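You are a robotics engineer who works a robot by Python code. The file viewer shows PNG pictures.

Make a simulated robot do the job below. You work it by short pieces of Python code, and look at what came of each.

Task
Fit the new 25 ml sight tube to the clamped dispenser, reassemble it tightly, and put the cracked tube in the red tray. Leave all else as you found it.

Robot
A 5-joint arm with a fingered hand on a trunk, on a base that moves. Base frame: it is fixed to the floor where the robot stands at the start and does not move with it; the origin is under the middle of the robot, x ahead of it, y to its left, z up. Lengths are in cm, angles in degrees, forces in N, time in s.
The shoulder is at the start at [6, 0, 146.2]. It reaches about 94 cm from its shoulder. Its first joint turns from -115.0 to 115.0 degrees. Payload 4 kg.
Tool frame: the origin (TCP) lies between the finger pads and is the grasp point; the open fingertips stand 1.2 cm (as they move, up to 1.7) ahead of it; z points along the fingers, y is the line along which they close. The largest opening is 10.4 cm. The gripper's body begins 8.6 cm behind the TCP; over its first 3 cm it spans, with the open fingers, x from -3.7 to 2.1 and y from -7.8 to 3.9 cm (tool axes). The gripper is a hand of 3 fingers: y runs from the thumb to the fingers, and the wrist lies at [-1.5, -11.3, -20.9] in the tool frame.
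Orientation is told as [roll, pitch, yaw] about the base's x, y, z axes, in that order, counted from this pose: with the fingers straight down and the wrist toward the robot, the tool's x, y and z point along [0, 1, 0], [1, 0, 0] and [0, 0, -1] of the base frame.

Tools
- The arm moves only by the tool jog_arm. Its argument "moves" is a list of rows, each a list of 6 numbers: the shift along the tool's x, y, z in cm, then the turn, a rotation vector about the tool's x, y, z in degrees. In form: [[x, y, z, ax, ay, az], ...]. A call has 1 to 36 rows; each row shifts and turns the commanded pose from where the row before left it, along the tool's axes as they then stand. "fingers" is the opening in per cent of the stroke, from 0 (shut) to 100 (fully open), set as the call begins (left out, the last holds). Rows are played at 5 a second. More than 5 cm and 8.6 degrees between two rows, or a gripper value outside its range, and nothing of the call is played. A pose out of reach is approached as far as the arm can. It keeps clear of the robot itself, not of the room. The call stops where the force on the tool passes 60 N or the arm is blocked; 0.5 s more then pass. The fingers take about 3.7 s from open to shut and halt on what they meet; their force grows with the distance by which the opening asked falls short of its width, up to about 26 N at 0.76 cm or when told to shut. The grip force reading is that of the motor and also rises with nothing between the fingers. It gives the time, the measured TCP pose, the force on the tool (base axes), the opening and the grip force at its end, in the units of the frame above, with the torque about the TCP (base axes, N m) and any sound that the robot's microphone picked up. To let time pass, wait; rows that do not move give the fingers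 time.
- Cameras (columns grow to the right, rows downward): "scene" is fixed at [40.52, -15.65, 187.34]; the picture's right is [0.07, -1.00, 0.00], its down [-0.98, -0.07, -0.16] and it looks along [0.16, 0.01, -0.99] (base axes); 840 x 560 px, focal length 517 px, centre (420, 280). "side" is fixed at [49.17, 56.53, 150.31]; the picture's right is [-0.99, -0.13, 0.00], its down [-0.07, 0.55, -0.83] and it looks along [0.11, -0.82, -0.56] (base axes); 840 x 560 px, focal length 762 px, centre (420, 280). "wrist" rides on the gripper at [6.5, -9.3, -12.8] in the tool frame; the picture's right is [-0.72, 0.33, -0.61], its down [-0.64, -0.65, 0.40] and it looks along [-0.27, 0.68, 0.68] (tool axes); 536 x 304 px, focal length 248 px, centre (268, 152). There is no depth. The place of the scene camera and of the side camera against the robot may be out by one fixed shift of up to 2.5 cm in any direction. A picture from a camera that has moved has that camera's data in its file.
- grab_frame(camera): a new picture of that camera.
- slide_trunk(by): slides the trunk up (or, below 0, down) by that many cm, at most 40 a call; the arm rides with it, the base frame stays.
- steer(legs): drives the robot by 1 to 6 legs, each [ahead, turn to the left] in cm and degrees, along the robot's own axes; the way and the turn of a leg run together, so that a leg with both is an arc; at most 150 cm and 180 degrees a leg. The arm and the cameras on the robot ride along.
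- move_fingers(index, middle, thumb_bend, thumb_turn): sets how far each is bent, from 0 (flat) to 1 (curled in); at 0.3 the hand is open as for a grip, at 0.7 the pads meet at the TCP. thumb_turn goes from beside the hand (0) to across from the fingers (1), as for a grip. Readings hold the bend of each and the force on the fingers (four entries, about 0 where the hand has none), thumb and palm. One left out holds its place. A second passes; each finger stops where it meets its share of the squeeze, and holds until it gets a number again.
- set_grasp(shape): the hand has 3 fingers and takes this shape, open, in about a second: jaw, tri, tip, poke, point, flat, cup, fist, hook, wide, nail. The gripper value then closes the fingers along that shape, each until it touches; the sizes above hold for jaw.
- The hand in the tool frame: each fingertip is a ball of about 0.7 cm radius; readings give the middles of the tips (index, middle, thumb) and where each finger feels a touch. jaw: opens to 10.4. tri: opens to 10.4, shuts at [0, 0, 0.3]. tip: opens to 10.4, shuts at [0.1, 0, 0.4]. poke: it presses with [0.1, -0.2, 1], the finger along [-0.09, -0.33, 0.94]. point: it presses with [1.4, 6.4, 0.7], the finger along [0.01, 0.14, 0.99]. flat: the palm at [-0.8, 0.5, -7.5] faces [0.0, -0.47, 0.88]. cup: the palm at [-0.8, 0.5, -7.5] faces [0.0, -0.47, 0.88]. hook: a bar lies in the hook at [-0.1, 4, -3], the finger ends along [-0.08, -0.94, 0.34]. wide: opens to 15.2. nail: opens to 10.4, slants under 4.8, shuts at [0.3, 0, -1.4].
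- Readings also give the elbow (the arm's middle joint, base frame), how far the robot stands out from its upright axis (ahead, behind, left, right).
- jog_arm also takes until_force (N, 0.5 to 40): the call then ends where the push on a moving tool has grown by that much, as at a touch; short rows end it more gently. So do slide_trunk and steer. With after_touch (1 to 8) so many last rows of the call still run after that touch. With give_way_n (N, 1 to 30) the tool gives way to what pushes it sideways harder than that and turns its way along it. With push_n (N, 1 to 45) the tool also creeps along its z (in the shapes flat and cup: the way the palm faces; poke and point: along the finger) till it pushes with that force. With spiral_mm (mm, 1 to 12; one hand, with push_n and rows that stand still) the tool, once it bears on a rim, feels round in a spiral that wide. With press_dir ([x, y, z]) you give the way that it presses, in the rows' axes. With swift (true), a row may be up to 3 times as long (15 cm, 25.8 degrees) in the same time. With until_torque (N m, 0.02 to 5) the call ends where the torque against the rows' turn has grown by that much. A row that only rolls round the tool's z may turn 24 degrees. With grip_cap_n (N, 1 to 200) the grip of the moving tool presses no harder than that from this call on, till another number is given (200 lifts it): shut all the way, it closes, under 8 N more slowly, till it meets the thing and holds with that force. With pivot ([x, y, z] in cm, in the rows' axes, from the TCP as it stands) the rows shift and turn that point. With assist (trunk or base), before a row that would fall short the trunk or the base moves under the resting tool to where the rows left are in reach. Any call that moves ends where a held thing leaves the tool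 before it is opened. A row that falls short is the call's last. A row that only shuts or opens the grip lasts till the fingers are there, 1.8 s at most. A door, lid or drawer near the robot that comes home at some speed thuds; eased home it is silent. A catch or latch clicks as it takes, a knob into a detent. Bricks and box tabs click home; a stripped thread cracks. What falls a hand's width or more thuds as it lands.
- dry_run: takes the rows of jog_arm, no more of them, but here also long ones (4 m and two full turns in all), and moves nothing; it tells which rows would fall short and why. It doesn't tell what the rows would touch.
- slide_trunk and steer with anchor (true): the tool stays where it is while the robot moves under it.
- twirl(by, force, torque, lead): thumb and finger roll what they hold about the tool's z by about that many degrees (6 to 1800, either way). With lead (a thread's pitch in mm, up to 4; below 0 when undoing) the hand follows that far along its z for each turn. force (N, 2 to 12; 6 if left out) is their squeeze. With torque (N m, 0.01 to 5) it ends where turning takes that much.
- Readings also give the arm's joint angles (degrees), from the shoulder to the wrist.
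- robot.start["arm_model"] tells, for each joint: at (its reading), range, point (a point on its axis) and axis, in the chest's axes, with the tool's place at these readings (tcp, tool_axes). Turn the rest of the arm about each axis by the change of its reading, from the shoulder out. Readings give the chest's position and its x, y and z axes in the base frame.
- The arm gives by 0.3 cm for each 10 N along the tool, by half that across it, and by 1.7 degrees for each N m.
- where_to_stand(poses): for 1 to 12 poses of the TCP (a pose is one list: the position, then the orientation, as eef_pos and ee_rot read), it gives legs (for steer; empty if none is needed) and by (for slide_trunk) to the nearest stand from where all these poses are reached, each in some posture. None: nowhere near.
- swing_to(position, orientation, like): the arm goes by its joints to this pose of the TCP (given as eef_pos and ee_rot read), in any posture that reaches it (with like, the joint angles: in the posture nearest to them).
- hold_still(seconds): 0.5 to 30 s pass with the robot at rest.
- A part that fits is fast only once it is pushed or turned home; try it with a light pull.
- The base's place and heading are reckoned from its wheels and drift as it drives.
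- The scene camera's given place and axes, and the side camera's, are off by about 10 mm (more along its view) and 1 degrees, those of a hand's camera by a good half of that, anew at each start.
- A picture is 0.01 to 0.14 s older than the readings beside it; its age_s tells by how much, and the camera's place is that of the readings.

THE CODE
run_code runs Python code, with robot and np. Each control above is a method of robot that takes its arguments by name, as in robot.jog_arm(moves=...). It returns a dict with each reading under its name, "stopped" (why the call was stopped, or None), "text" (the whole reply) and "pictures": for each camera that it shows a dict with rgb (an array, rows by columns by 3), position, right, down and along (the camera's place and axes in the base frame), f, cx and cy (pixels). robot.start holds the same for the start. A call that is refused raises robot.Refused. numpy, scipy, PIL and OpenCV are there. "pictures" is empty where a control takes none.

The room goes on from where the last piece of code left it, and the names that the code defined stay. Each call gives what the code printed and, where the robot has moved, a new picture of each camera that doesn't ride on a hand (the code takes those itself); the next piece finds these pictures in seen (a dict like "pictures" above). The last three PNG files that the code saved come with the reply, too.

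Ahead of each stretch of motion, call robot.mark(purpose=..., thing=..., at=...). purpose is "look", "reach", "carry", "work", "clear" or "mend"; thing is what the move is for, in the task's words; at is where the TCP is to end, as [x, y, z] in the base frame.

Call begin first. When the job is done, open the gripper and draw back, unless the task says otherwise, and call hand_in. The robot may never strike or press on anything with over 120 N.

Request:
begin()

```text
The code runs in /workdir/runs/start0.
clock: 0.0
eef_pos: [18.73, -25.71, 102.15]
ee_rot: [2.8, -27.8, -69.4]
ft_force: [-0.1, 1.2, 0.2]
moment: [-0.01, -0.02, 0.0]
width: 10.37
gripper_force: 0.1
shape: jaw
bend: [0.3, 0.3, 0.3, 0.97]
finger forces: [0.1, 0.0, 0.1, 0.0, 0.0, 0.0]
fingertips: [[0.54, 5.83, 0.26], [-1.19, 5.94, 0.44], [-0.03, -5.85, 0.24]]
joint angles: [66.8, 92.9, 0.0, 137.4, 0.0, -115.2, 2.9]
elbow: [19.27, -30.89, 140.66]
trunk travel left (down, up): [-97.5, 1.5]
robot x, y, heading: [0.08, -0.07, -0.2]
stands out: [28.6, 28.6, 32.6, 39.3]
chest position: [0.01, -0.07, 146.15]
chest axes: [[1.0, 0.0, 0.0], [0.0, 1.0, 0.0], [0.0, 0.0, 1.0]]
at 0 s; pictures: scene, side
```

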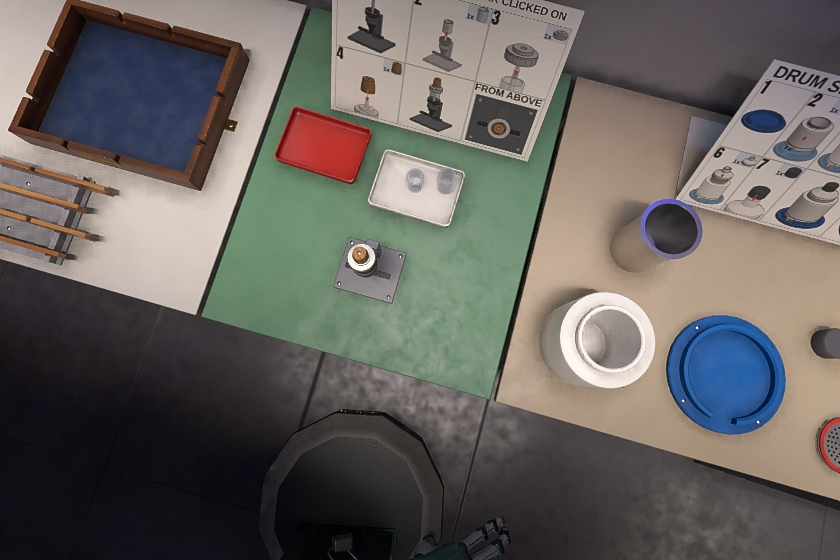

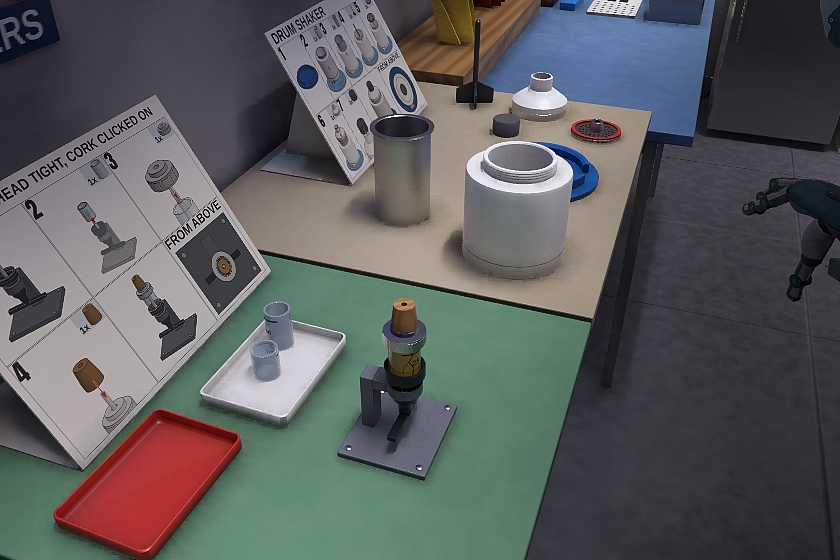

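```python
from PIL import Image
import json
print(robot.start.keys())
print(robot.start['arm_model'])
def crop(p,box,s,name):
    im=Image.fromarray(np.asarray(p['rgb']).astype(np.uint8)).crop(box)
    im=im.resize((int(im.width*s),int(im.height*s)),Image.LANCZOS); im.save(name)
P=robot.start['pictures']
for k,v in P.items(): print(k,{a:b for a,b in v.items() if a!='rgb'})
crop(P['side'],(0,80,290,480),3,'a.png')
crop(P['side'],(190,270,480,490),4.5,'b.png')
crop(P['scene'],(260,0,600,320),3.6,'c.png')
```

```text
dict_keys(['stopped', 'text', 'clock', 'eef_pos', 'ee_rot', 'ft_force', 'moment', 'width', 'gripper_force', 'shape', 'bend', 'finger forces', 'fingertips', 'joint angles', 'elbow', 'trunk travel left (down, up)', 'robot x, y, heading', 'stands out', 'chest position', 'chest axes', 'pictures', 'arm_model'])
{'at': [66.82, 92.94, 0.0, 137.44, 0.0, -115.17, 2.88], 'range': [[-112.0, 112.0], [-18.0, 155.0], [0.0, 0.0], [2.0, 147.0], [0.0, 0.0], [-115.0, 115.0], [-172.0, 172.0]], 'point': [[6.0, 0.0, -9.99], [6.0, 0.01, 0.01], [10.0, -9.34, -0.52], [19.27, -30.97, -5.46], [16.76, -25.13, -15.58], [9.45, -8.05, -30.96], [11.94, -13.88, -33.94]], 'axis': [[0.0, 0.0, -1.0], [0.9193, 0.3936, 0.0], [0.0, 0.0, 0.0], [0.9193, 0.3936, 0.0], [0.0, 0.0, 0.0], [0.9193, 0.3936, 0.0], [0.3561, -0.8317, -0.426]], 'slides': [False, False, False, False, False, False, False], 'tcp': [18.8, -25.62, -44.11], 'tool_axes': [[0.9265, 0.3735, 0.0454], [0.3112, -0.8287, 0.4653], [0.2114, -0.4169, -0.884]]}
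scene {'position': array([ 40.52, -15.65, 187.34]), 'right': array([ 0.068 , -0.9977,  0.    ]), 'down': array([-0.9847, -0.0672, -0.1609]), 'along': array([ 0.1606,  0.011 , -0.987 ]), 'f': 517.4, 'cx': 420.0, 'cy': 280.0, 'age_s': 0.112}
wrist {'position': array([ 19.27, -10.14, 109.42]), 'right': array([-0.6966, -0.2812,  0.6601]), 'down': array([-0.7094,  0.1324, -0.6923]), 'along': array([ 0.1072, -0.9505, -0.2917]), 'f': 248.2, 'cx': 268.0, 'cy': 152.0, 'age_s': 0.139}
side {'position': array([ 49.17,  56.53, 150.31]), 'right': array([-0.9912, -0.132 ,  0.    ]), 'down': array([-0.0738,  0.5544, -0.8289]), 'along': array([ 0.1094, -0.8217, -0.5593]), 'f': 762.1, 'cx': 420.0, 'cy': 280.0, 'age_s': 0.141}
at 0 s; pictures: a.png, b.png, c.png
```

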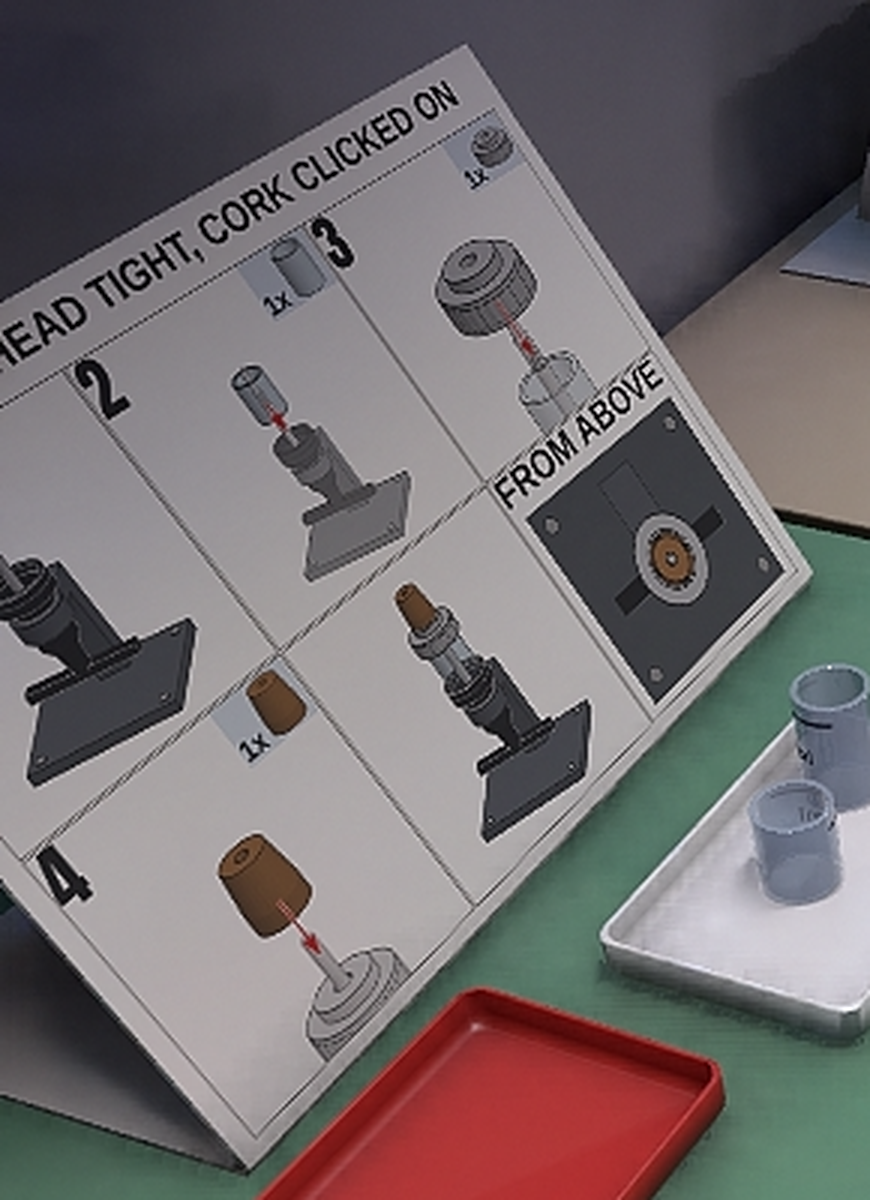

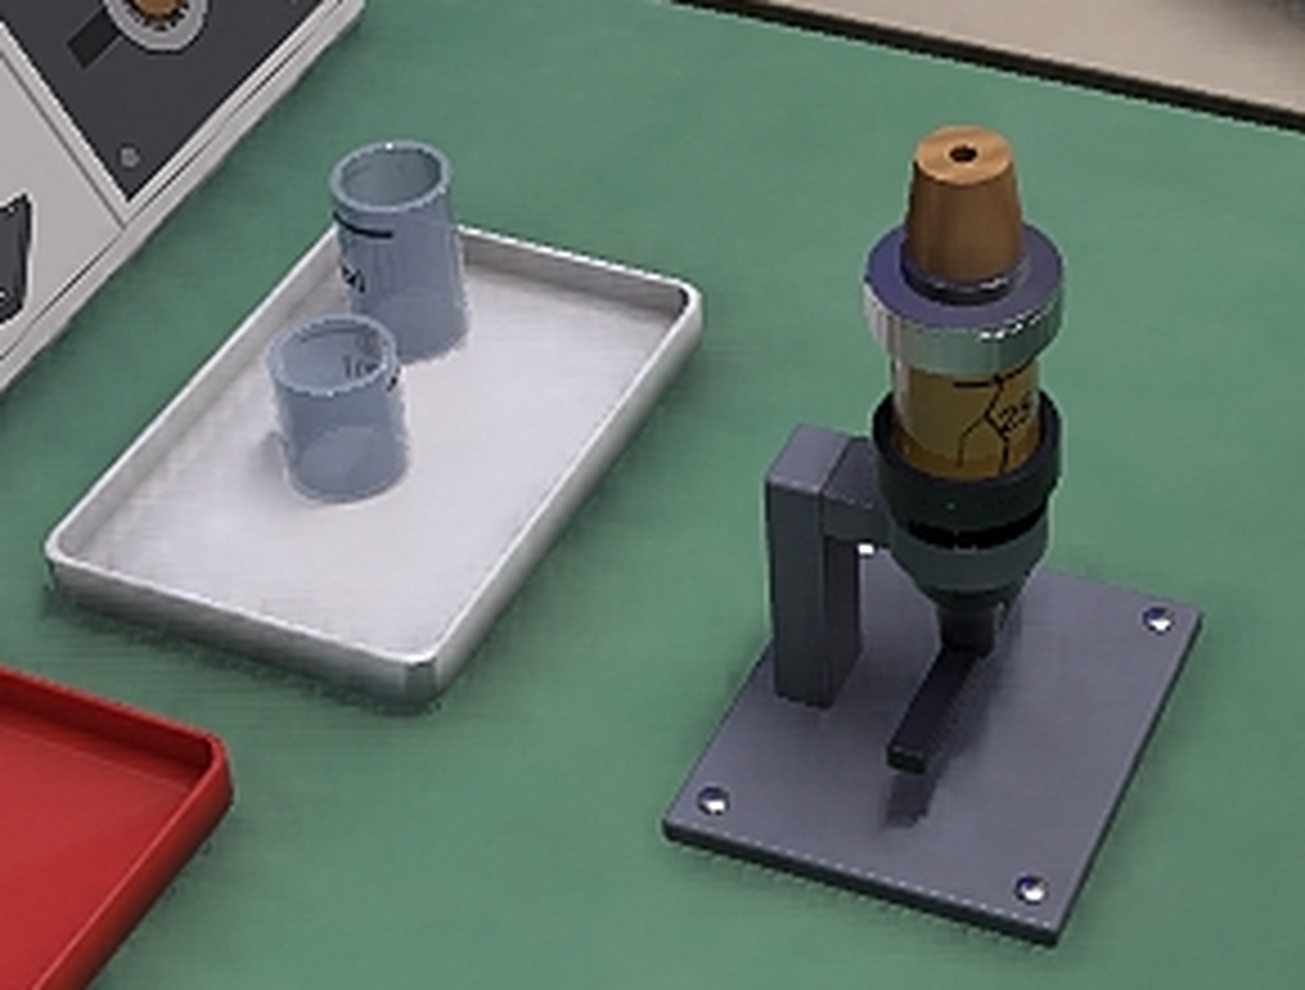

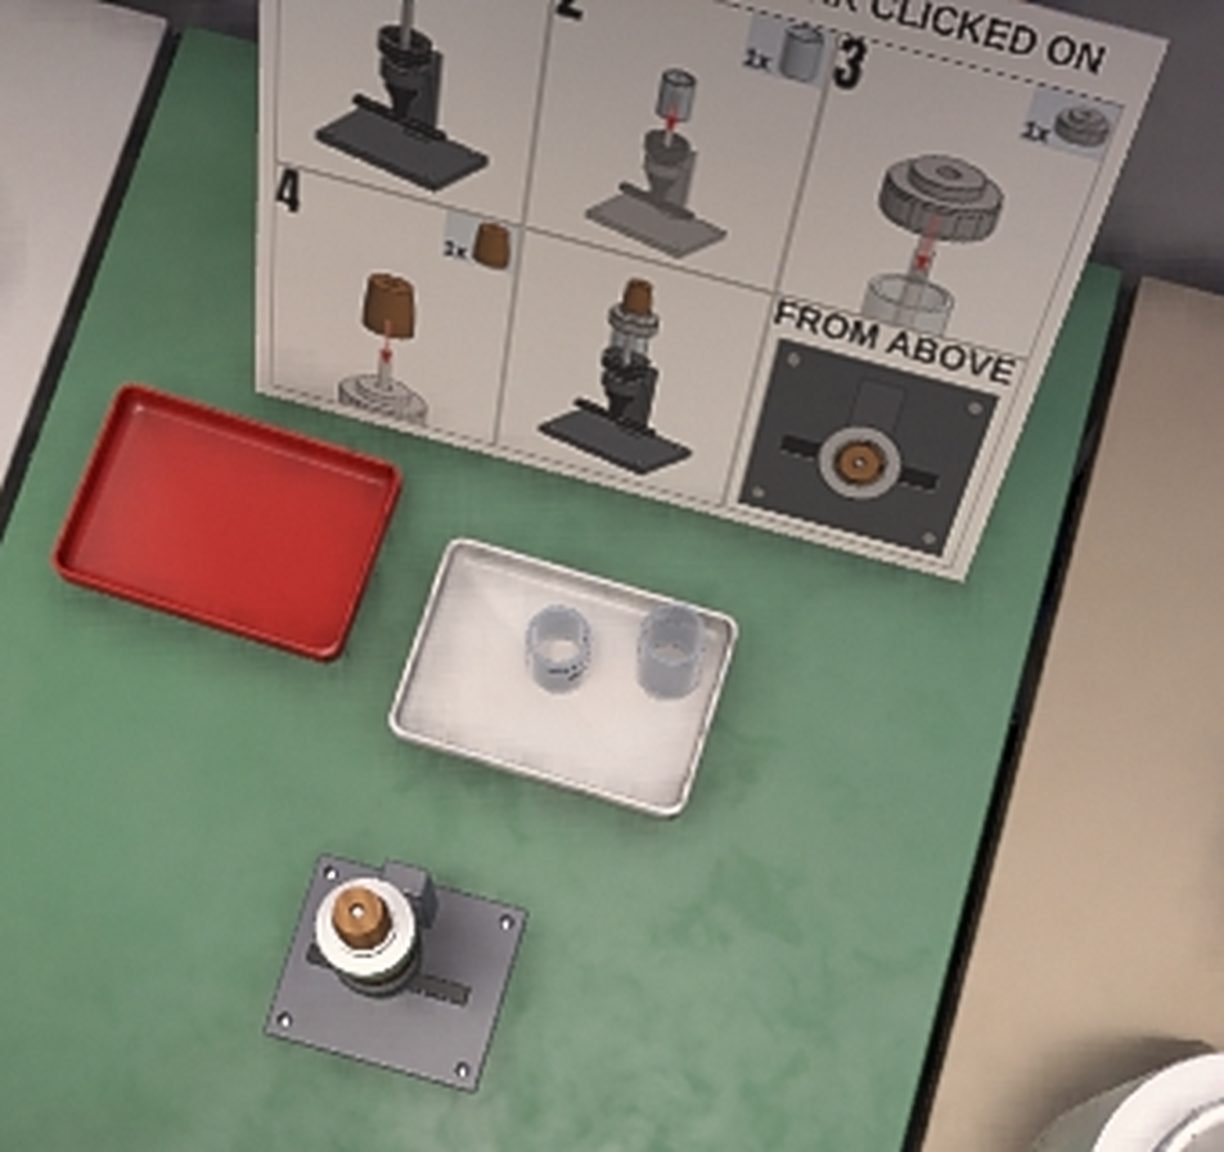

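```python
def grab(cam,n=1):
    acc=None
    for i in range(n):
        r=robot.grab_frame(camera=cam); p=r['pictures'][cam]
        a=np.asarray(p['rgb']).astype(float)
        acc=a if acc is None else acc+a
    p=dict(p); p['rgb']=(acc/n).clip(0,255)
    return p
S0=grab('side',10); C0=grab('scene',10); W0=grab('wrist',1)
crop(S0,(235,290,315,390),11,'a.png')
crop(S0,(350,285,450,425),8,'b.png')
crop(C0,(395,155,475,205),14,'c.png')
print(robot.grab_frame(camera='wrist')['text'])
```

```text
taken
at 0 s; pictures: a.png, b.png, c.png
```

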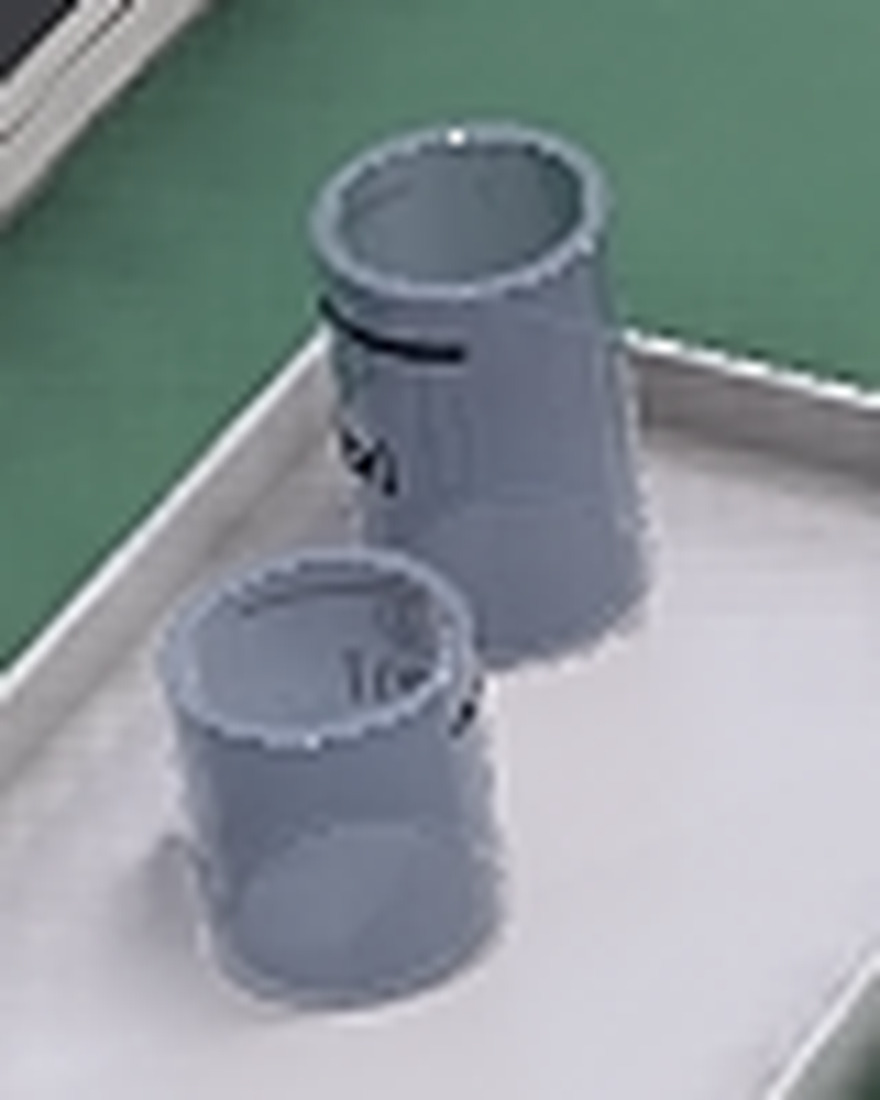

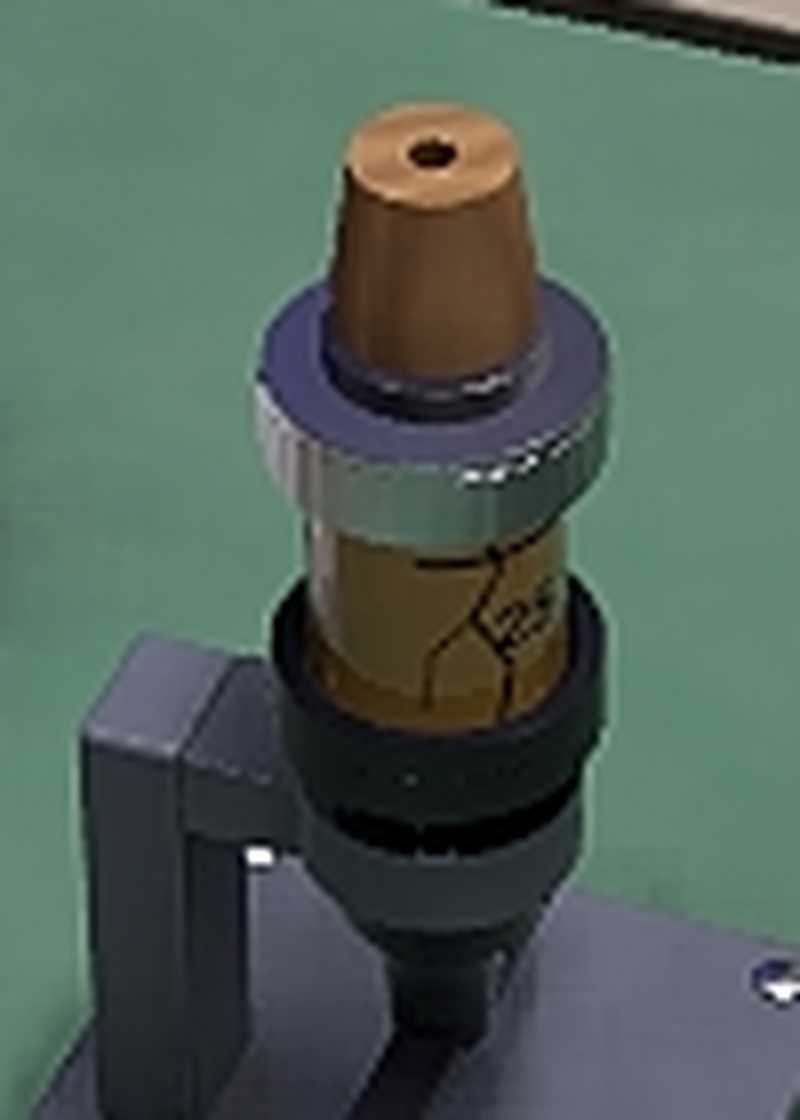

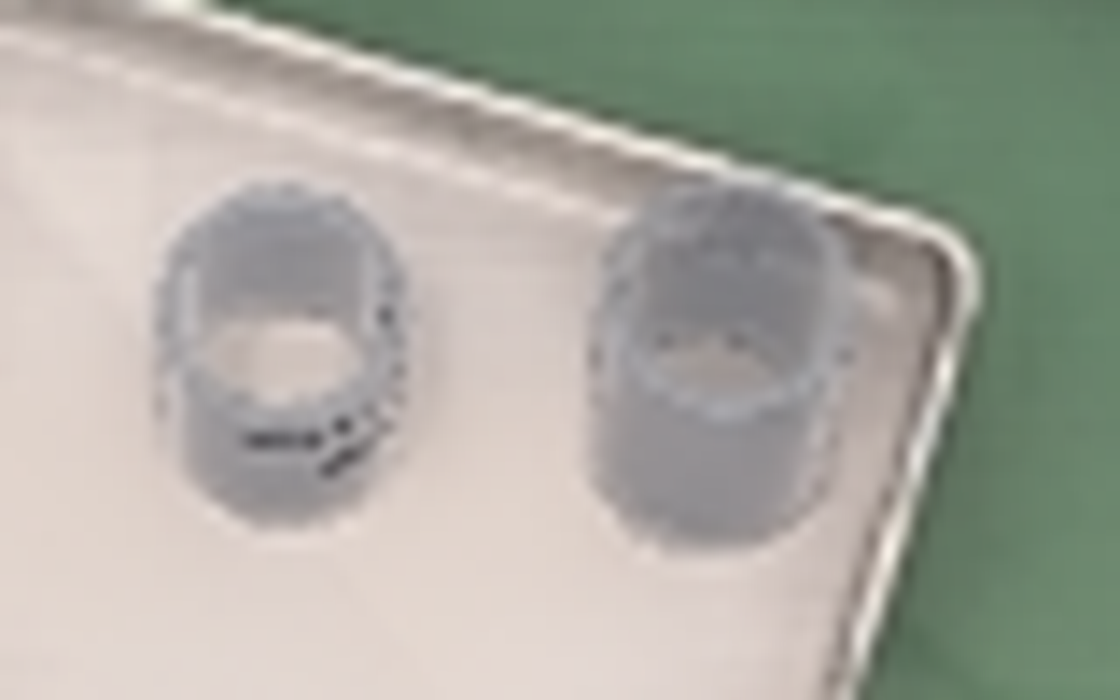

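```python
from scipy.spatial.transform import Rotation as Rot
def ray(p,u,v):
    d=np.array(p['along'])+np.array(p['right'])*(u-p['cx'])/p['f']+np.array(p['down'])*(v-p['cy'])/p['f']
    return np.array(p['position'],float),d/np.linalg.norm(d)
def tri(*rs):
    A=np.zeros((3,3));b=np.zeros(3)
    for o,d in rs:
        M=np.eye(3)-np.outer(d,d);A+=M;b+=M@o
    x=np.linalg.solve(A,b)
    return x,[np.linalg.norm(np.cross(x-o,d)) for o,d in rs]
def proj(p,X):
    X=np.asarray(X,float)-np.array(p['position']); z=X@np.array(p['along'])
    return np.stack([p['cx']+p['f']*(X@np.array(p['right']))/z,p['cy']+p['f']*(X@np.array(p['down']))/z],-1)
def onz(p,u,v,z):
    o,d=ray(p,u,v); return o+d*(z-o[2])/d[2]
np.set_printoptions(precision=2,suppress=True,linewidth=160)
sb=lambda u,v:(190+u/4.5,270+v/4.5)
cc=lambda u,v:(260+u/3.6,v/3.6)
pts={'corktop':((350+433/8,285+154/8),cc(357,911)),
'screwFL':(sb(713,801),cc(330,874)),'screwNL':(sb(1031,889),cc(284,1021)),'screwNR':(sb(1158,620),cc(462,1070)),'screwFR':(sb(866,546),cc(506,922)),
'tall':((235+460/11,290+210/11),(395+733/14,155+297/14)),
'short':((235+316/11,290+646/11),(395+283/14,155+302/14)),
'shortb':((235+357/11,290+915/11),(395+283/14,155+415/14)),
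'tallb':((235+510/11,290+585/11),(395+705/14,155+440/14)),
'cardR':((270.5,272),cc(964,579)),'cardL':((82,469.5),cc(257,390)),
'tablecorner':((591,322),(489,399))}
for k,(a,b) in pts.items():
    print(k,*tri(ray(S0,*a),ray(C0,*b)))
R0=np.array([[0,1,0],[1,0,0],[0,0,-1.]]).T
def Rof(rpy): return Rot.from_euler('xyz',rpy,degrees=True).as_matrix()@R0
def rpyof(R): return Rot.from_matrix(R@R0.T).as_euler('xyz',degrees=True)
st=robot.start
R=Rof(st['ee_rot']);print(R.T)
for t in st['fingertips']:
    X=np.array(st['eef_pos'])+R@np.array(t);print(X,proj(S0,X),proj(C0,X))
crop(S0,(720,150,840,320),6,'a.png');crop(C0,(400,490,540,560),7,'b.png');crop(C0,(325,225,415,310),11,'c.png')
```

```text
corktop [ 58.26  -4.6  105.49] [np.float64(0.6698918685451565), np.float64(0.6698918685451857)]
screwFL [63.89 -0.64 88.41] [np.float64(0.7880227631812844), np.float64(0.7880227631812772)]
screwNL [55.76  1.07 88.37] [np.float64(0.9013726983462597), np.float64(0.9013726983462672)]
screwNR [53.77 -8.69 88.09] [np.float64(0.8755735144248362), np.float64(0.8755735144248398)]
screwFR [ 61.89 -10.41  88.13] [np.float64(0.7411794280203314), np.float64(0.7411794280203403)]
tall [ 76.88 -18.4   93.06] [np.float64(0.5971637024664244), np.float64(0.5971637024664462)]
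short [ 76.88 -12.22  91.61] [np.float64(0.5564378408174585), np.float64(0.556437840817428)]
shortb [ 76.75 -12.2   87.72] [np.float64(0.6632116845336735), np.float64(0.6632116845337017)]
tallb [ 76.79 -18.29  87.63] [np.float64(0.6295098881277995), np.float64(0.6295098881277833)]
cardR [ 83.32 -34.7   87.48] [np.float64(0.5418865200055613), np.float64(0.5418865200055545)]
cardL [91.46  6.11 88.44] [np.float64(0.5014255228548962), np.float64(0.5014255228548963)]
tablecorner [ 35.94 -29.22  87.06] [np.float64(0.9888870141558703), np.float64(0.9888870141558798)]
[[ 0.93  0.37  0.04]
 [ 0.31 -0.83  0.47]
 [ 0.21 -0.42 -0.88]]
[ 21.1  -30.44 104.66] [738.9  212.57] [508.79 500.78]
[ 19.57 -31.26 104.48] [749.98 211.51] [513.54 511.52]
[ 16.93 -20.98  99.21] [782.28 295.18] [443.1  515.03]
at 0 s; pictures: a.png, b.png, c.png
```

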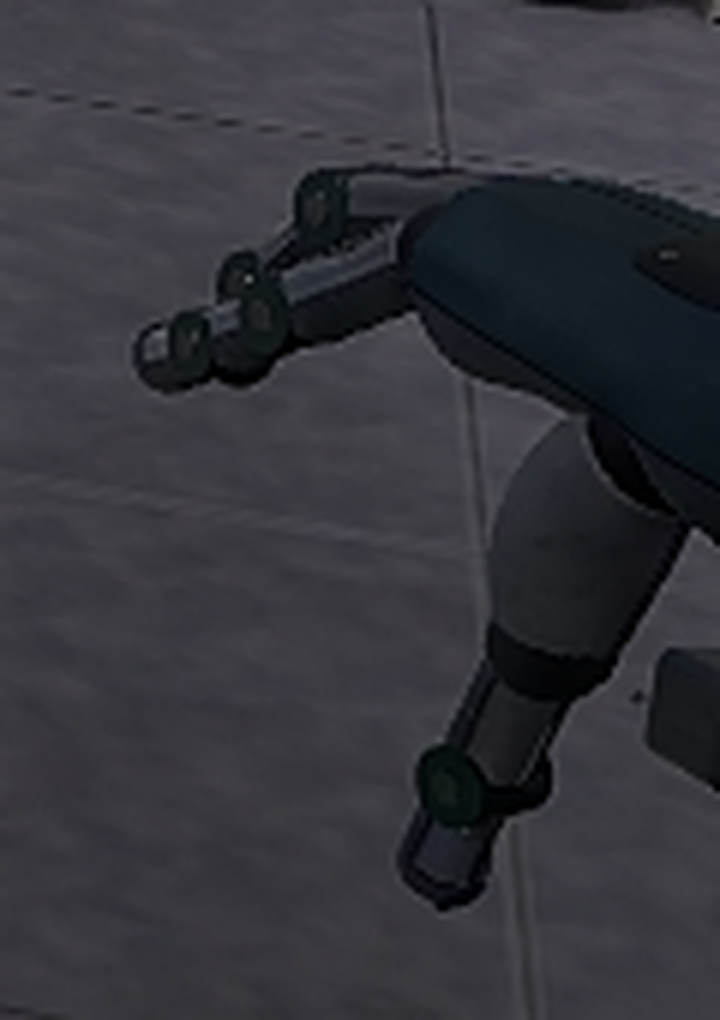

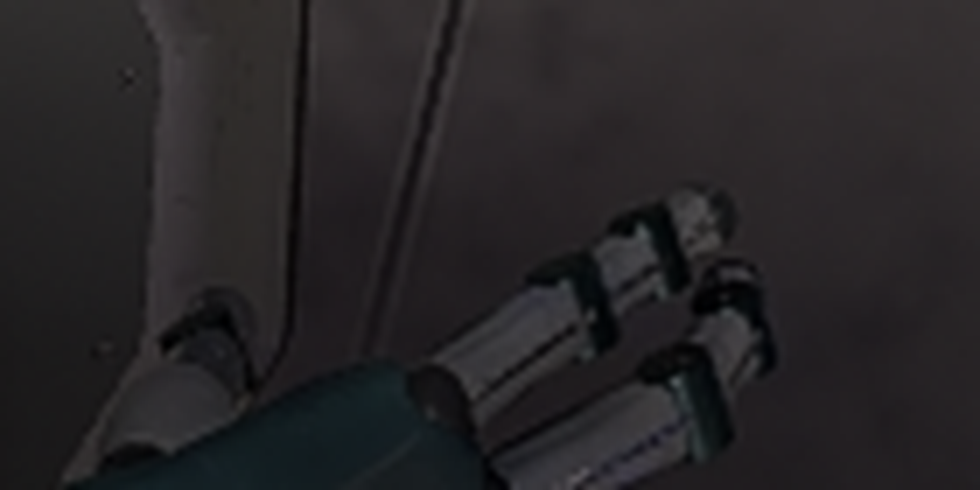

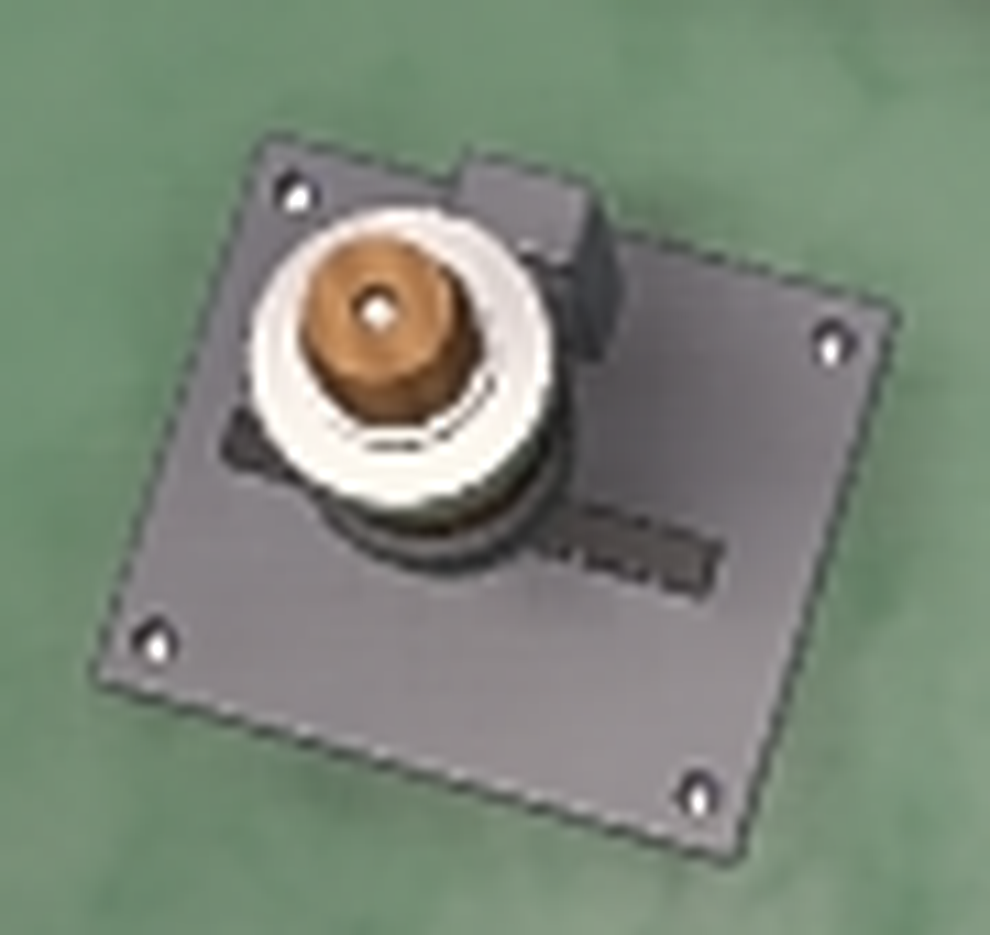

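```python
from scipy.optimize import least_squares
def adj(p,x):
    q=dict(p); Rr=Rot.from_rotvec(np.radians(x[3:6])).as_matrix()
    q['position']=np.array(p['position'])+x[:3]
    for k in('right','down','along'): q[k]=Rr@np.array(p[k])
    return q
def tips(r): 
    R=Rof(r['ee_rot']); return [np.array(r['eef_pos'])+R@np.array(t) for t in r['fingertips']]
T=tips(st)
known=[('s',T[0],(746.7,209.7),1.5),('s',T[1],(759.7,208.7),2),('s',T[2],(793.7,294),1.5),('c',T[0],(500,521.4),1.5),('c',T[1],(504.3,531.5),1.5)]
def BA():
    names=list(pts); X0=np.concatenate([tri(ray(S0,*pts[k][0]),ray(C0,*pts[k][1]))[0] for k in names])
    def f(x):
        sh=x[12:15]
        s=adj(S0,x[:6]+np.r_[sh,0,0,0]);c=adj(C0,x[6:12]+np.r_[sh,0,0,0]);X=dict(zip(names,x[15:].reshape(-1,3)))
        r=[x[:3]/0.8,x[3:6]/0.7,x[6:9]/0.8,x[9:12]/0.7,sh/1.3]
        for k in names: r+= [(proj(s,X[k])-pts[k][0])/0.8,(proj(c,X[k])-pts[k][1])/0.8]
        for cam,Xk,uv,sg in known: r.append((proj(s if cam=='s' else c,Xk)-uv)/sg)
        zs=np.array([X[k][2] for k in names if k.startswith('screw')]); r.append((zs-zs.mean())/0.03)
        r.append([(X['cardL'][2]-X['cardR'][2])/0.1,(X['tablecorner'][2]-X['cardR'][2])/0.5])
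        return np.concatenate(r)
    o=least_squares(f,np.r_[np.zeros(15),X0]);x=o.x
    print('cost',o.cost,x[:15])
    sh=np.r_[x[12:15],0,0,0]
    return adj(S0,x[:6]+sh),adj(C0,x[6:12]+sh),dict(zip(names,x[15:].reshape(-1,3)))
S,C,X=BA()
for k in X: print(k,X[k])
am=st['arm_model']
def fk(q):
    Rr=np.eye(3);t=np.zeros(3)
    for i in range(7):
        a=np.array(am['axis'][i]);p=np.array(am['point'][i])
        if not a.any(): continue
        Ri=Rot.from_rotvec(a/np.linalg.norm(a)*np.radians(q[i]-am['at'][i])).as_matrix()
        t=t+Rr@(p-Ri@p);Rr=Rr@Ri
    return Rr@np.array(am['tcp'])+t,Rr@np.array(am['tool_axes']).T
def ik(pos,chest=np.array(st['chest position'])):
    def f(v):
        p,Rr=fk([v[0],v[1],0,v[2],0,v[3],v[4]]); return np.r_[p+chest-pos,30*Rr[:2,2]]
    o=least_squares(f,[0,60,100,-80,0]);v=o.x
    return v,rpyof(fk([v[0],v[1],0,v[2],0,v[3],v[4]])[1]),o.cost
for p in [(60,-6,112),(60,-6,99),(78,-13,90),(78,-20,90),(82,5,91),(55,-18,88)]:
    v,rp,c=ik(np.array(p));print(p,v,rp,c, robot.where_to_stand(poses=[list(p)+list(rp)])['text'])
```

```text
cost 4.369004275661332 [-0.16  0.23  0.3  -0.19  0.08  0.    0.56 -0.44 -0.79 -0.51 -0.58 -0.34  1.06 -0.58 -1.3 ]
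corktop [ 59.98  -6.52 103.79]
screwFL [65.87 -2.69 86.12]
screwNL [57.63 -0.9  86.12]
screwNR [ 55.56 -10.64  86.12]
screwFR [ 63.74 -12.45  86.12]
tall [ 78.86 -20.52  91.24]
short [ 78.92 -14.36  89.61]
shortb [ 78.86 -14.37  85.62]
tallb [ 78.82 -20.46  85.67]
cardR [ 85.31 -36.94  85.75]
cardL [94.12  3.96 85.75]
tablecorner [ 37.57 -30.91  85.59]
(60, -6, 112) [  7.86  49.42 112.18 -18.61  -0.  ] [-0.   -0.   -7.85] 5.392140396224887e-28 legs: []
by: 0.0
(60, -6, 99) [  7.86  70.06 100.06 -27.12  -0.  ] [-0.   -0.   -7.85] 9.24446756653421e-19 legs: []
by: 0.0
(78, -13, 90) [ 11.38 113.67  12.3   16.15   0.12] [  0.08  -0.87 -11.48] 0.7388146502674756 legs: [[7.5, 0.0], [0.0, -15.0]]
by: -20.0
(78, -20, 90) [ 16.67 113.3   12.3   15.64   0.24] [  0.15  -1.75 -16.86] 3.0458849483719805 legs: [[0.0, -18.4], [23.72, 0.0], [0.0, 18.4]]
by: 0.0
(82, 5, 91) [ -2.63 112.21  12.3   16.19   0.32] [ 0.2  -2.3   2.38] 5.129210092303642 legs: [[15.0, 0.0]]
by: -10.0
(55, -18, 88) [ 21.76  87.43  87.71 -32.15  -0.  ] [ -0.    -0.   -21.75] 1.5396748739999826e-22 legs: []
by: 0.0
at 0 s; pictures: scene, side
```

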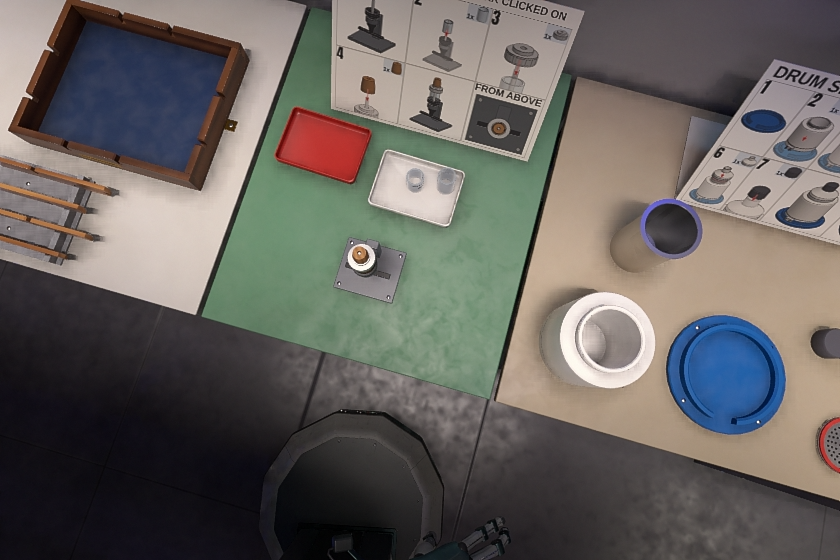

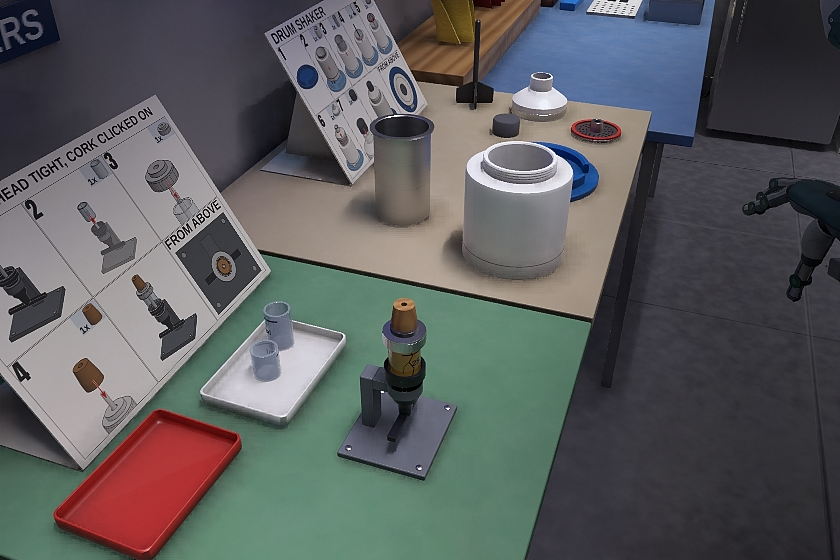

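```python
cur=dict(st)
def show(r,full=False):
    global cur
    cur=r
    if full: print(r['text'])
    else:
        print({k:r.get(k) for k in('clock','eef_pos','ee_rot','ft_force','moment','width','gripper_force','stopped')})
        ex={k:v for k,v in r.items() if k not in st}
        if ex: print('   ',ex)
    return r
def rows_from(poses,p0=None,Rc=None):
    p=np.array(cur['eef_pos']) if p0 is None else p0; Rr=Rof(cur['ee_rot']) if Rc is None else Rc
    out=[]
    for q,Rq in poses:
        out.append([float(a) for a in np.r_[Rr.T@(q-p),Rot.from_matrix(Rr.T@Rq).as_rotvec(degrees=True)]]); p,Rr=q,Rq
    return out
def Rdown(p):
    d=np.array(p[:2])-np.array([6.01,-0.07]); 
    return Rof([0,0,np.degrees(np.arctan2(d[1],d[0])-np.arcsin(1.51/np.linalg.norm(d)))])
print(rpyof(Rdown((60,-6))))
tgt=np.array([52.,-9,112])
v,_,_=ik(tgt); q1=np.array([v[0],v[1],0,v[2],0,v[3],v[4]]); q0=np.array(am['at'])
N=14; ss=np.linspace(0,1,N+1)[1:]; ss=0.5*ss+0.5*(3*ss**2-2*ss**3)
poses=[(fk(q0+(q1-q0)*s)[0]+np.array(st['chest position']),fk(q0+(q1-q0)*s)[1]) for s in ss]
rows=rows_from(poses)
for (p,_),r_ in zip(poses,rows): print(p,np.linalg.norm(r_[:3]).round(1),np.linalg.norm(r_[3:]).round(1))
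d=robot.dry_run(moves=rows);print(d['text'])
```

```text
[ 0.    0.   -7.86]
[ 20.28 -26.09 101.77] 1.6 2.7
[ 22.27 -26.49 101.51] 2.0 3.5
[ 24.74 -26.77 101.34] 2.5 4.2
[ 27.63 -26.79 101.33] 2.9 4.7
[ 30.83 -26.44 101.56] 3.2 5.1
[ 34.22 -25.65 102.05] 3.5 5.4
[ 37.63 -24.36 102.83] 3.7 5.5
[ 40.9  -22.59 103.88] 3.9 5.6
[ 43.88 -20.42 105.15] 3.9 5.4
[ 46.45 -17.98 106.59] 3.8 5.2
[ 48.54 -15.43 108.1 ] 3.6 4.7
[ 50.14 -12.96 109.58] 3.3 4.2
[ 51.27 -10.76 110.92] 2.8 3.5
[ 52.  -9. 112.] 2.2 2.7
every row is in reach
fingertips at the last pose, as now bent (base frame): [[57.8, -9.6, 111.7], [57.5, -11.3, 111.6], [46.3, -7.6, 111.8]]
at 0 s; pictures: scene, side
```

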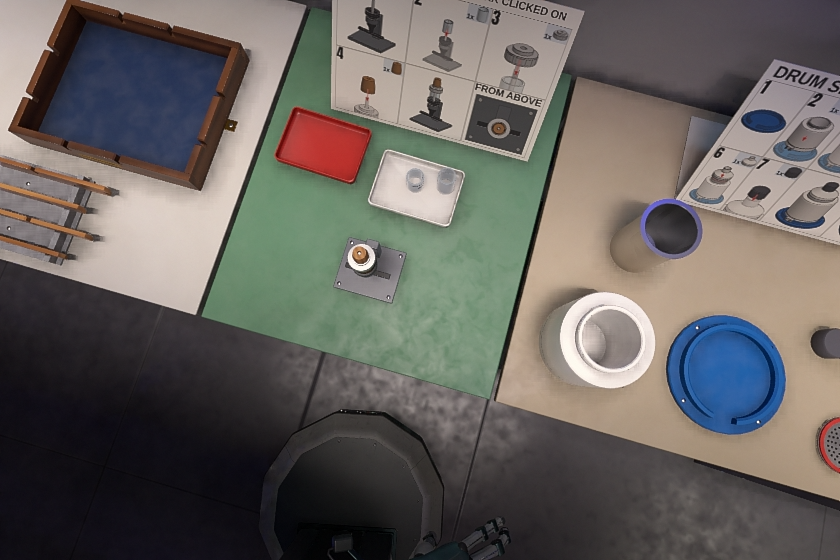

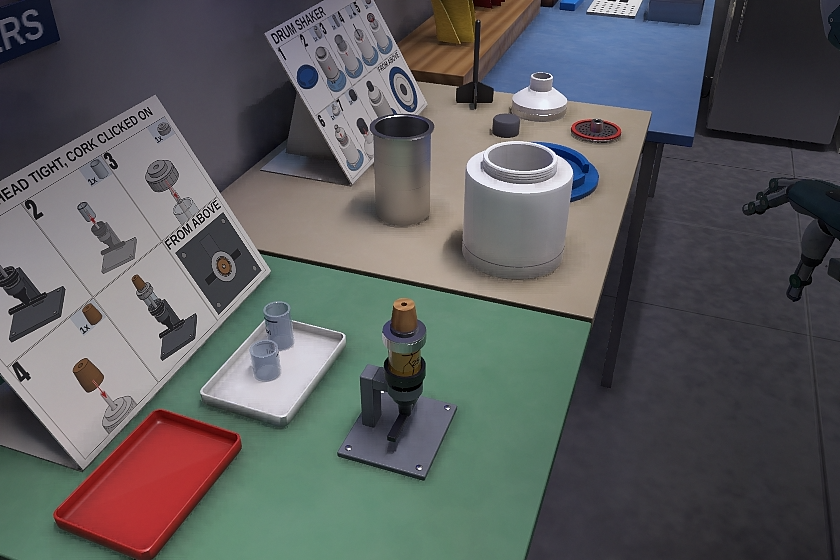

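```python
poses2=[(np.r_[p[:2],102.15+(112-102.15)*s],R_) for (p,R_),s in zip(poses,ss)]
robot.mark(purpose='reach',thing='cork',at=[60,-6.5,102.5])
r=show(robot.jog_arm(moves=rows_from(poses2),fingers=60),True)
r=show(robot.slide_trunk(by=-18,anchor=True),True)
obs=[]
def snap(n=4):
    o=dict(r=cur,w=grab('wrist',n),s=grab('side',n),c=grab('scene',n)); obs.append(o); print('obs',len(obs)-1); return o
o=snap()
crop(o['w'],(0,0,536,304),3,'a.png')
```

```text
clock: 3.3
eef_pos: [52.01, -8.87, 112.01]
ee_rot: [-0.1, 0.0, -12.8]
ft_force: [0.2, 0.3, 0.6]
moment: [0.02, -0.02, 0.0]
width: 6.37
gripper_force: 0.0
shape: jaw
bend: [0.46, 0.46, 0.45, 1.0]
finger forces: [0.0, 0.0, 0.1, 0.1, 0.0, 0.1]
fingertips: [[0.58, 3.76, 0.38], [-1.11, 3.79, 0.36], [-0.05, -3.87, 0.3]]
joint angles: [12.8, 45.2, 0.0, 126.5, 0.0, -28.6, -0.1]
elbow: [31.92, -5.7, 167.53]
joints allow a turn about the tool's z of: [0.0, 0.0]
trunk travel left (down, up): [-97.5, 1.5]
robot x, y, heading: [0.08, -0.07, -0.2]
stands out: [58.8, 28.6, 32.6, 32.6]
chest position: [0.02, -0.04, 146.15]
chest axes: [[1.0, 0.0, -0.0001], [0.0, 1.0, -0.0002], [0.0001, 0.0002, 1.0]]
clock: 6.0
eef_pos: [52.07, -8.8, 112.14]
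ee_rot: [0.0, -0.1, -12.8]
ft_force: [0.0, -0.8, -0.7]
moment: [0.02, -0.01, 0.0]
width: 6.37
gripper_force: 0.1
shape: jaw
bend: [0.46, 0.46, 0.45, 1.0]
finger forces: [0.0, 0.1, 0.1, 0.0, 0.1, 0.1]
fingertips: [[0.58, 3.76, 0.38], [-1.11, 3.79, 0.36], [-0.05, -3.87, 0.3]]
joint angles: [12.7, 41.9, 0.0, 127.7, 0.0, -26.7, 0.0]
elbow: [30.77, -5.74, 167.31]
out of reach, approached as far as the arm can: row 1
trunk travel left (down, up): [-95.8, 3.2]
robot x, y, heading: [0.08, -0.07, -0.2]
stands out: [58.8, 28.6, 32.6, 32.6]
chest position: [-0.02, -0.01, 144.5]
chest axes: [[1.0, 0.0, 0.0], [0.0, 1.0, 0.0], [0.0, 0.0, 1.0]]
obs 0
at 6 s; pictures: scene, side, a.png
```

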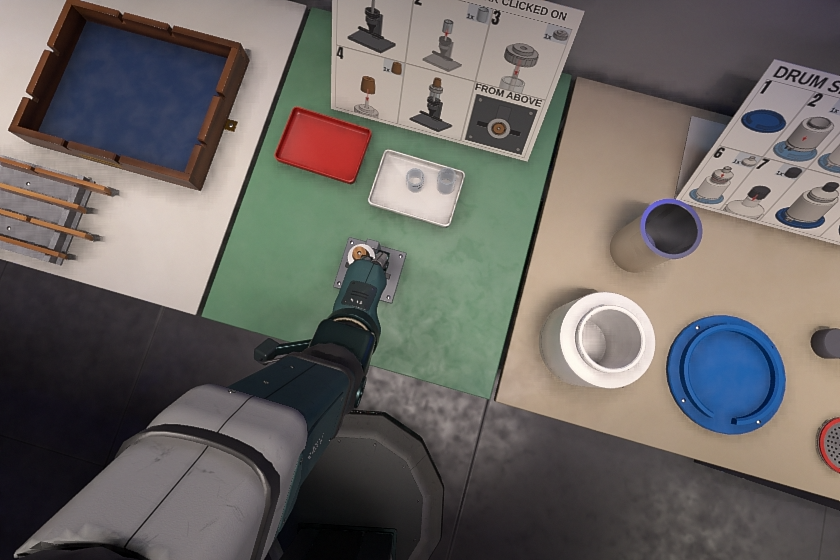

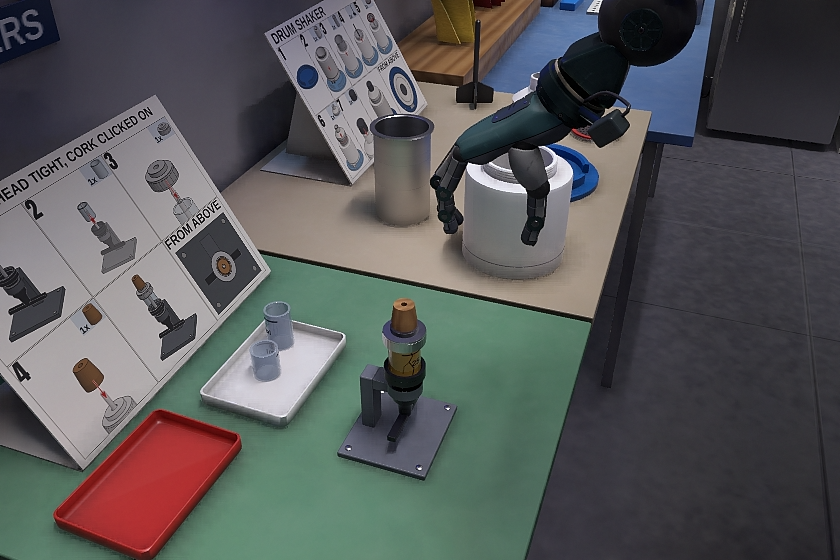

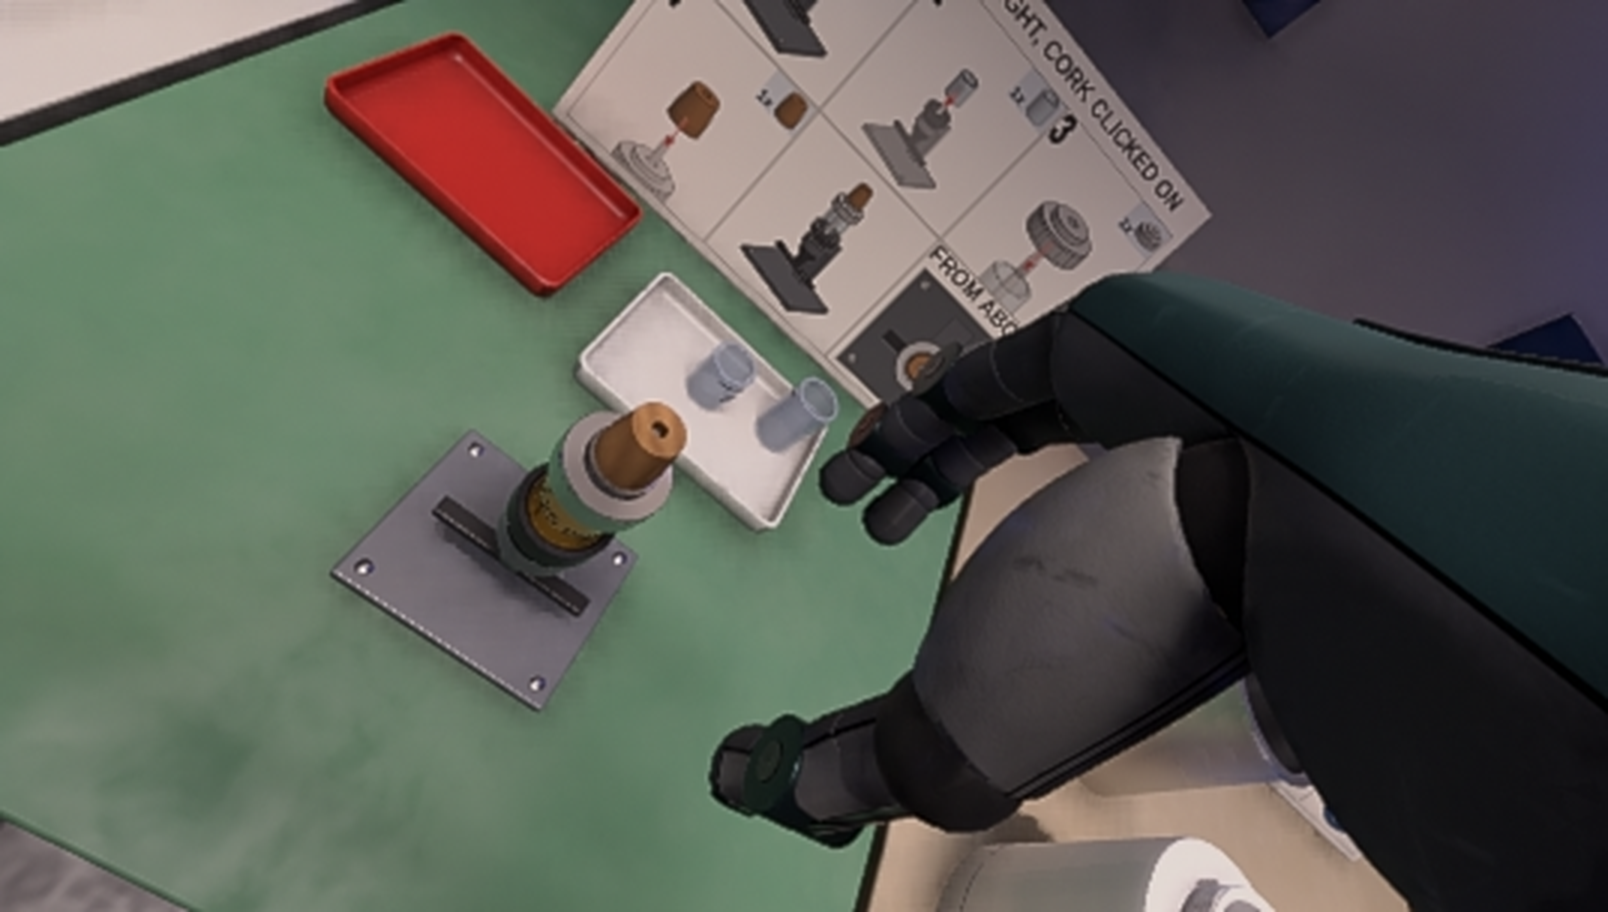

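```python
from PIL import ImageDraw
def crop2(p,box,s,name,marks=(),gain=1,lines=()):
    a=(255*(np.asarray(p['rgb'])/255.)**(1/gain)).astype(np.uint8)
    im=Image.fromarray(a).crop(box); im=im.resize((int(im.width*s),int(im.height*s)),Image.BICUBIC)
    d=ImageDraw.Draw(im)
    for u,v in marks:
        x,y=(u-box[0])*s,(v-box[1])*s; d.line([x-6,y,x+6,y],fill='red');d.line([x,y-6,x,y+6],fill='red')
    for L in lines:
        d.line([((u-box[0])*s,(v-box[1])*s) for u,v in L],fill='cyan')
    if name: im.save(name)
    return im
def ball(p,Xc,r=0.7):
    d=Xc-p['position'];d=d/np.linalg.norm(d);a=np.cross(d,[0,0,1.]);a/=np.linalg.norm(a);b=np.cross(d,a)
    t=np.linspace(0,2*np.pi,40)[:,None];return proj(p,Xc+r*(np.cos(t)*a+np.sin(t)*b))
def ring(p,c,r):
    t=np.linspace(0,2*np.pi,60);return proj(p,np.array(c)+r*np.c_[np.cos(t),np.sin(t),0*t])
T=tips(cur)
crop2(o['s'],(420,170,560,260),9,'a.png',[proj(S,t) for t in T],1.6,[ball(S,t) for t in T])
crop2(o['w'],(220,130,340,290),7,'b.png',[proj(o['w'],t) for t in T],1.6,[ball(o['w'],t) for t in T])
crop2(o['w'],(100,100,290,245),7,'c.png',[proj(o['w'],X[k]) for k in X])
print([proj(S,t) for t in T],[proj(o['w'],t) for t in T])
```

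```text
[array([448.32, 226.94]), array([453.42, 218.86]), array([525.41, 237.16])] [array([273.32, 160.01]), array([288.71, 173.08]), array([240.26, 256.13])]
at 6 s; pictures: a.png, b.png, c.png
```

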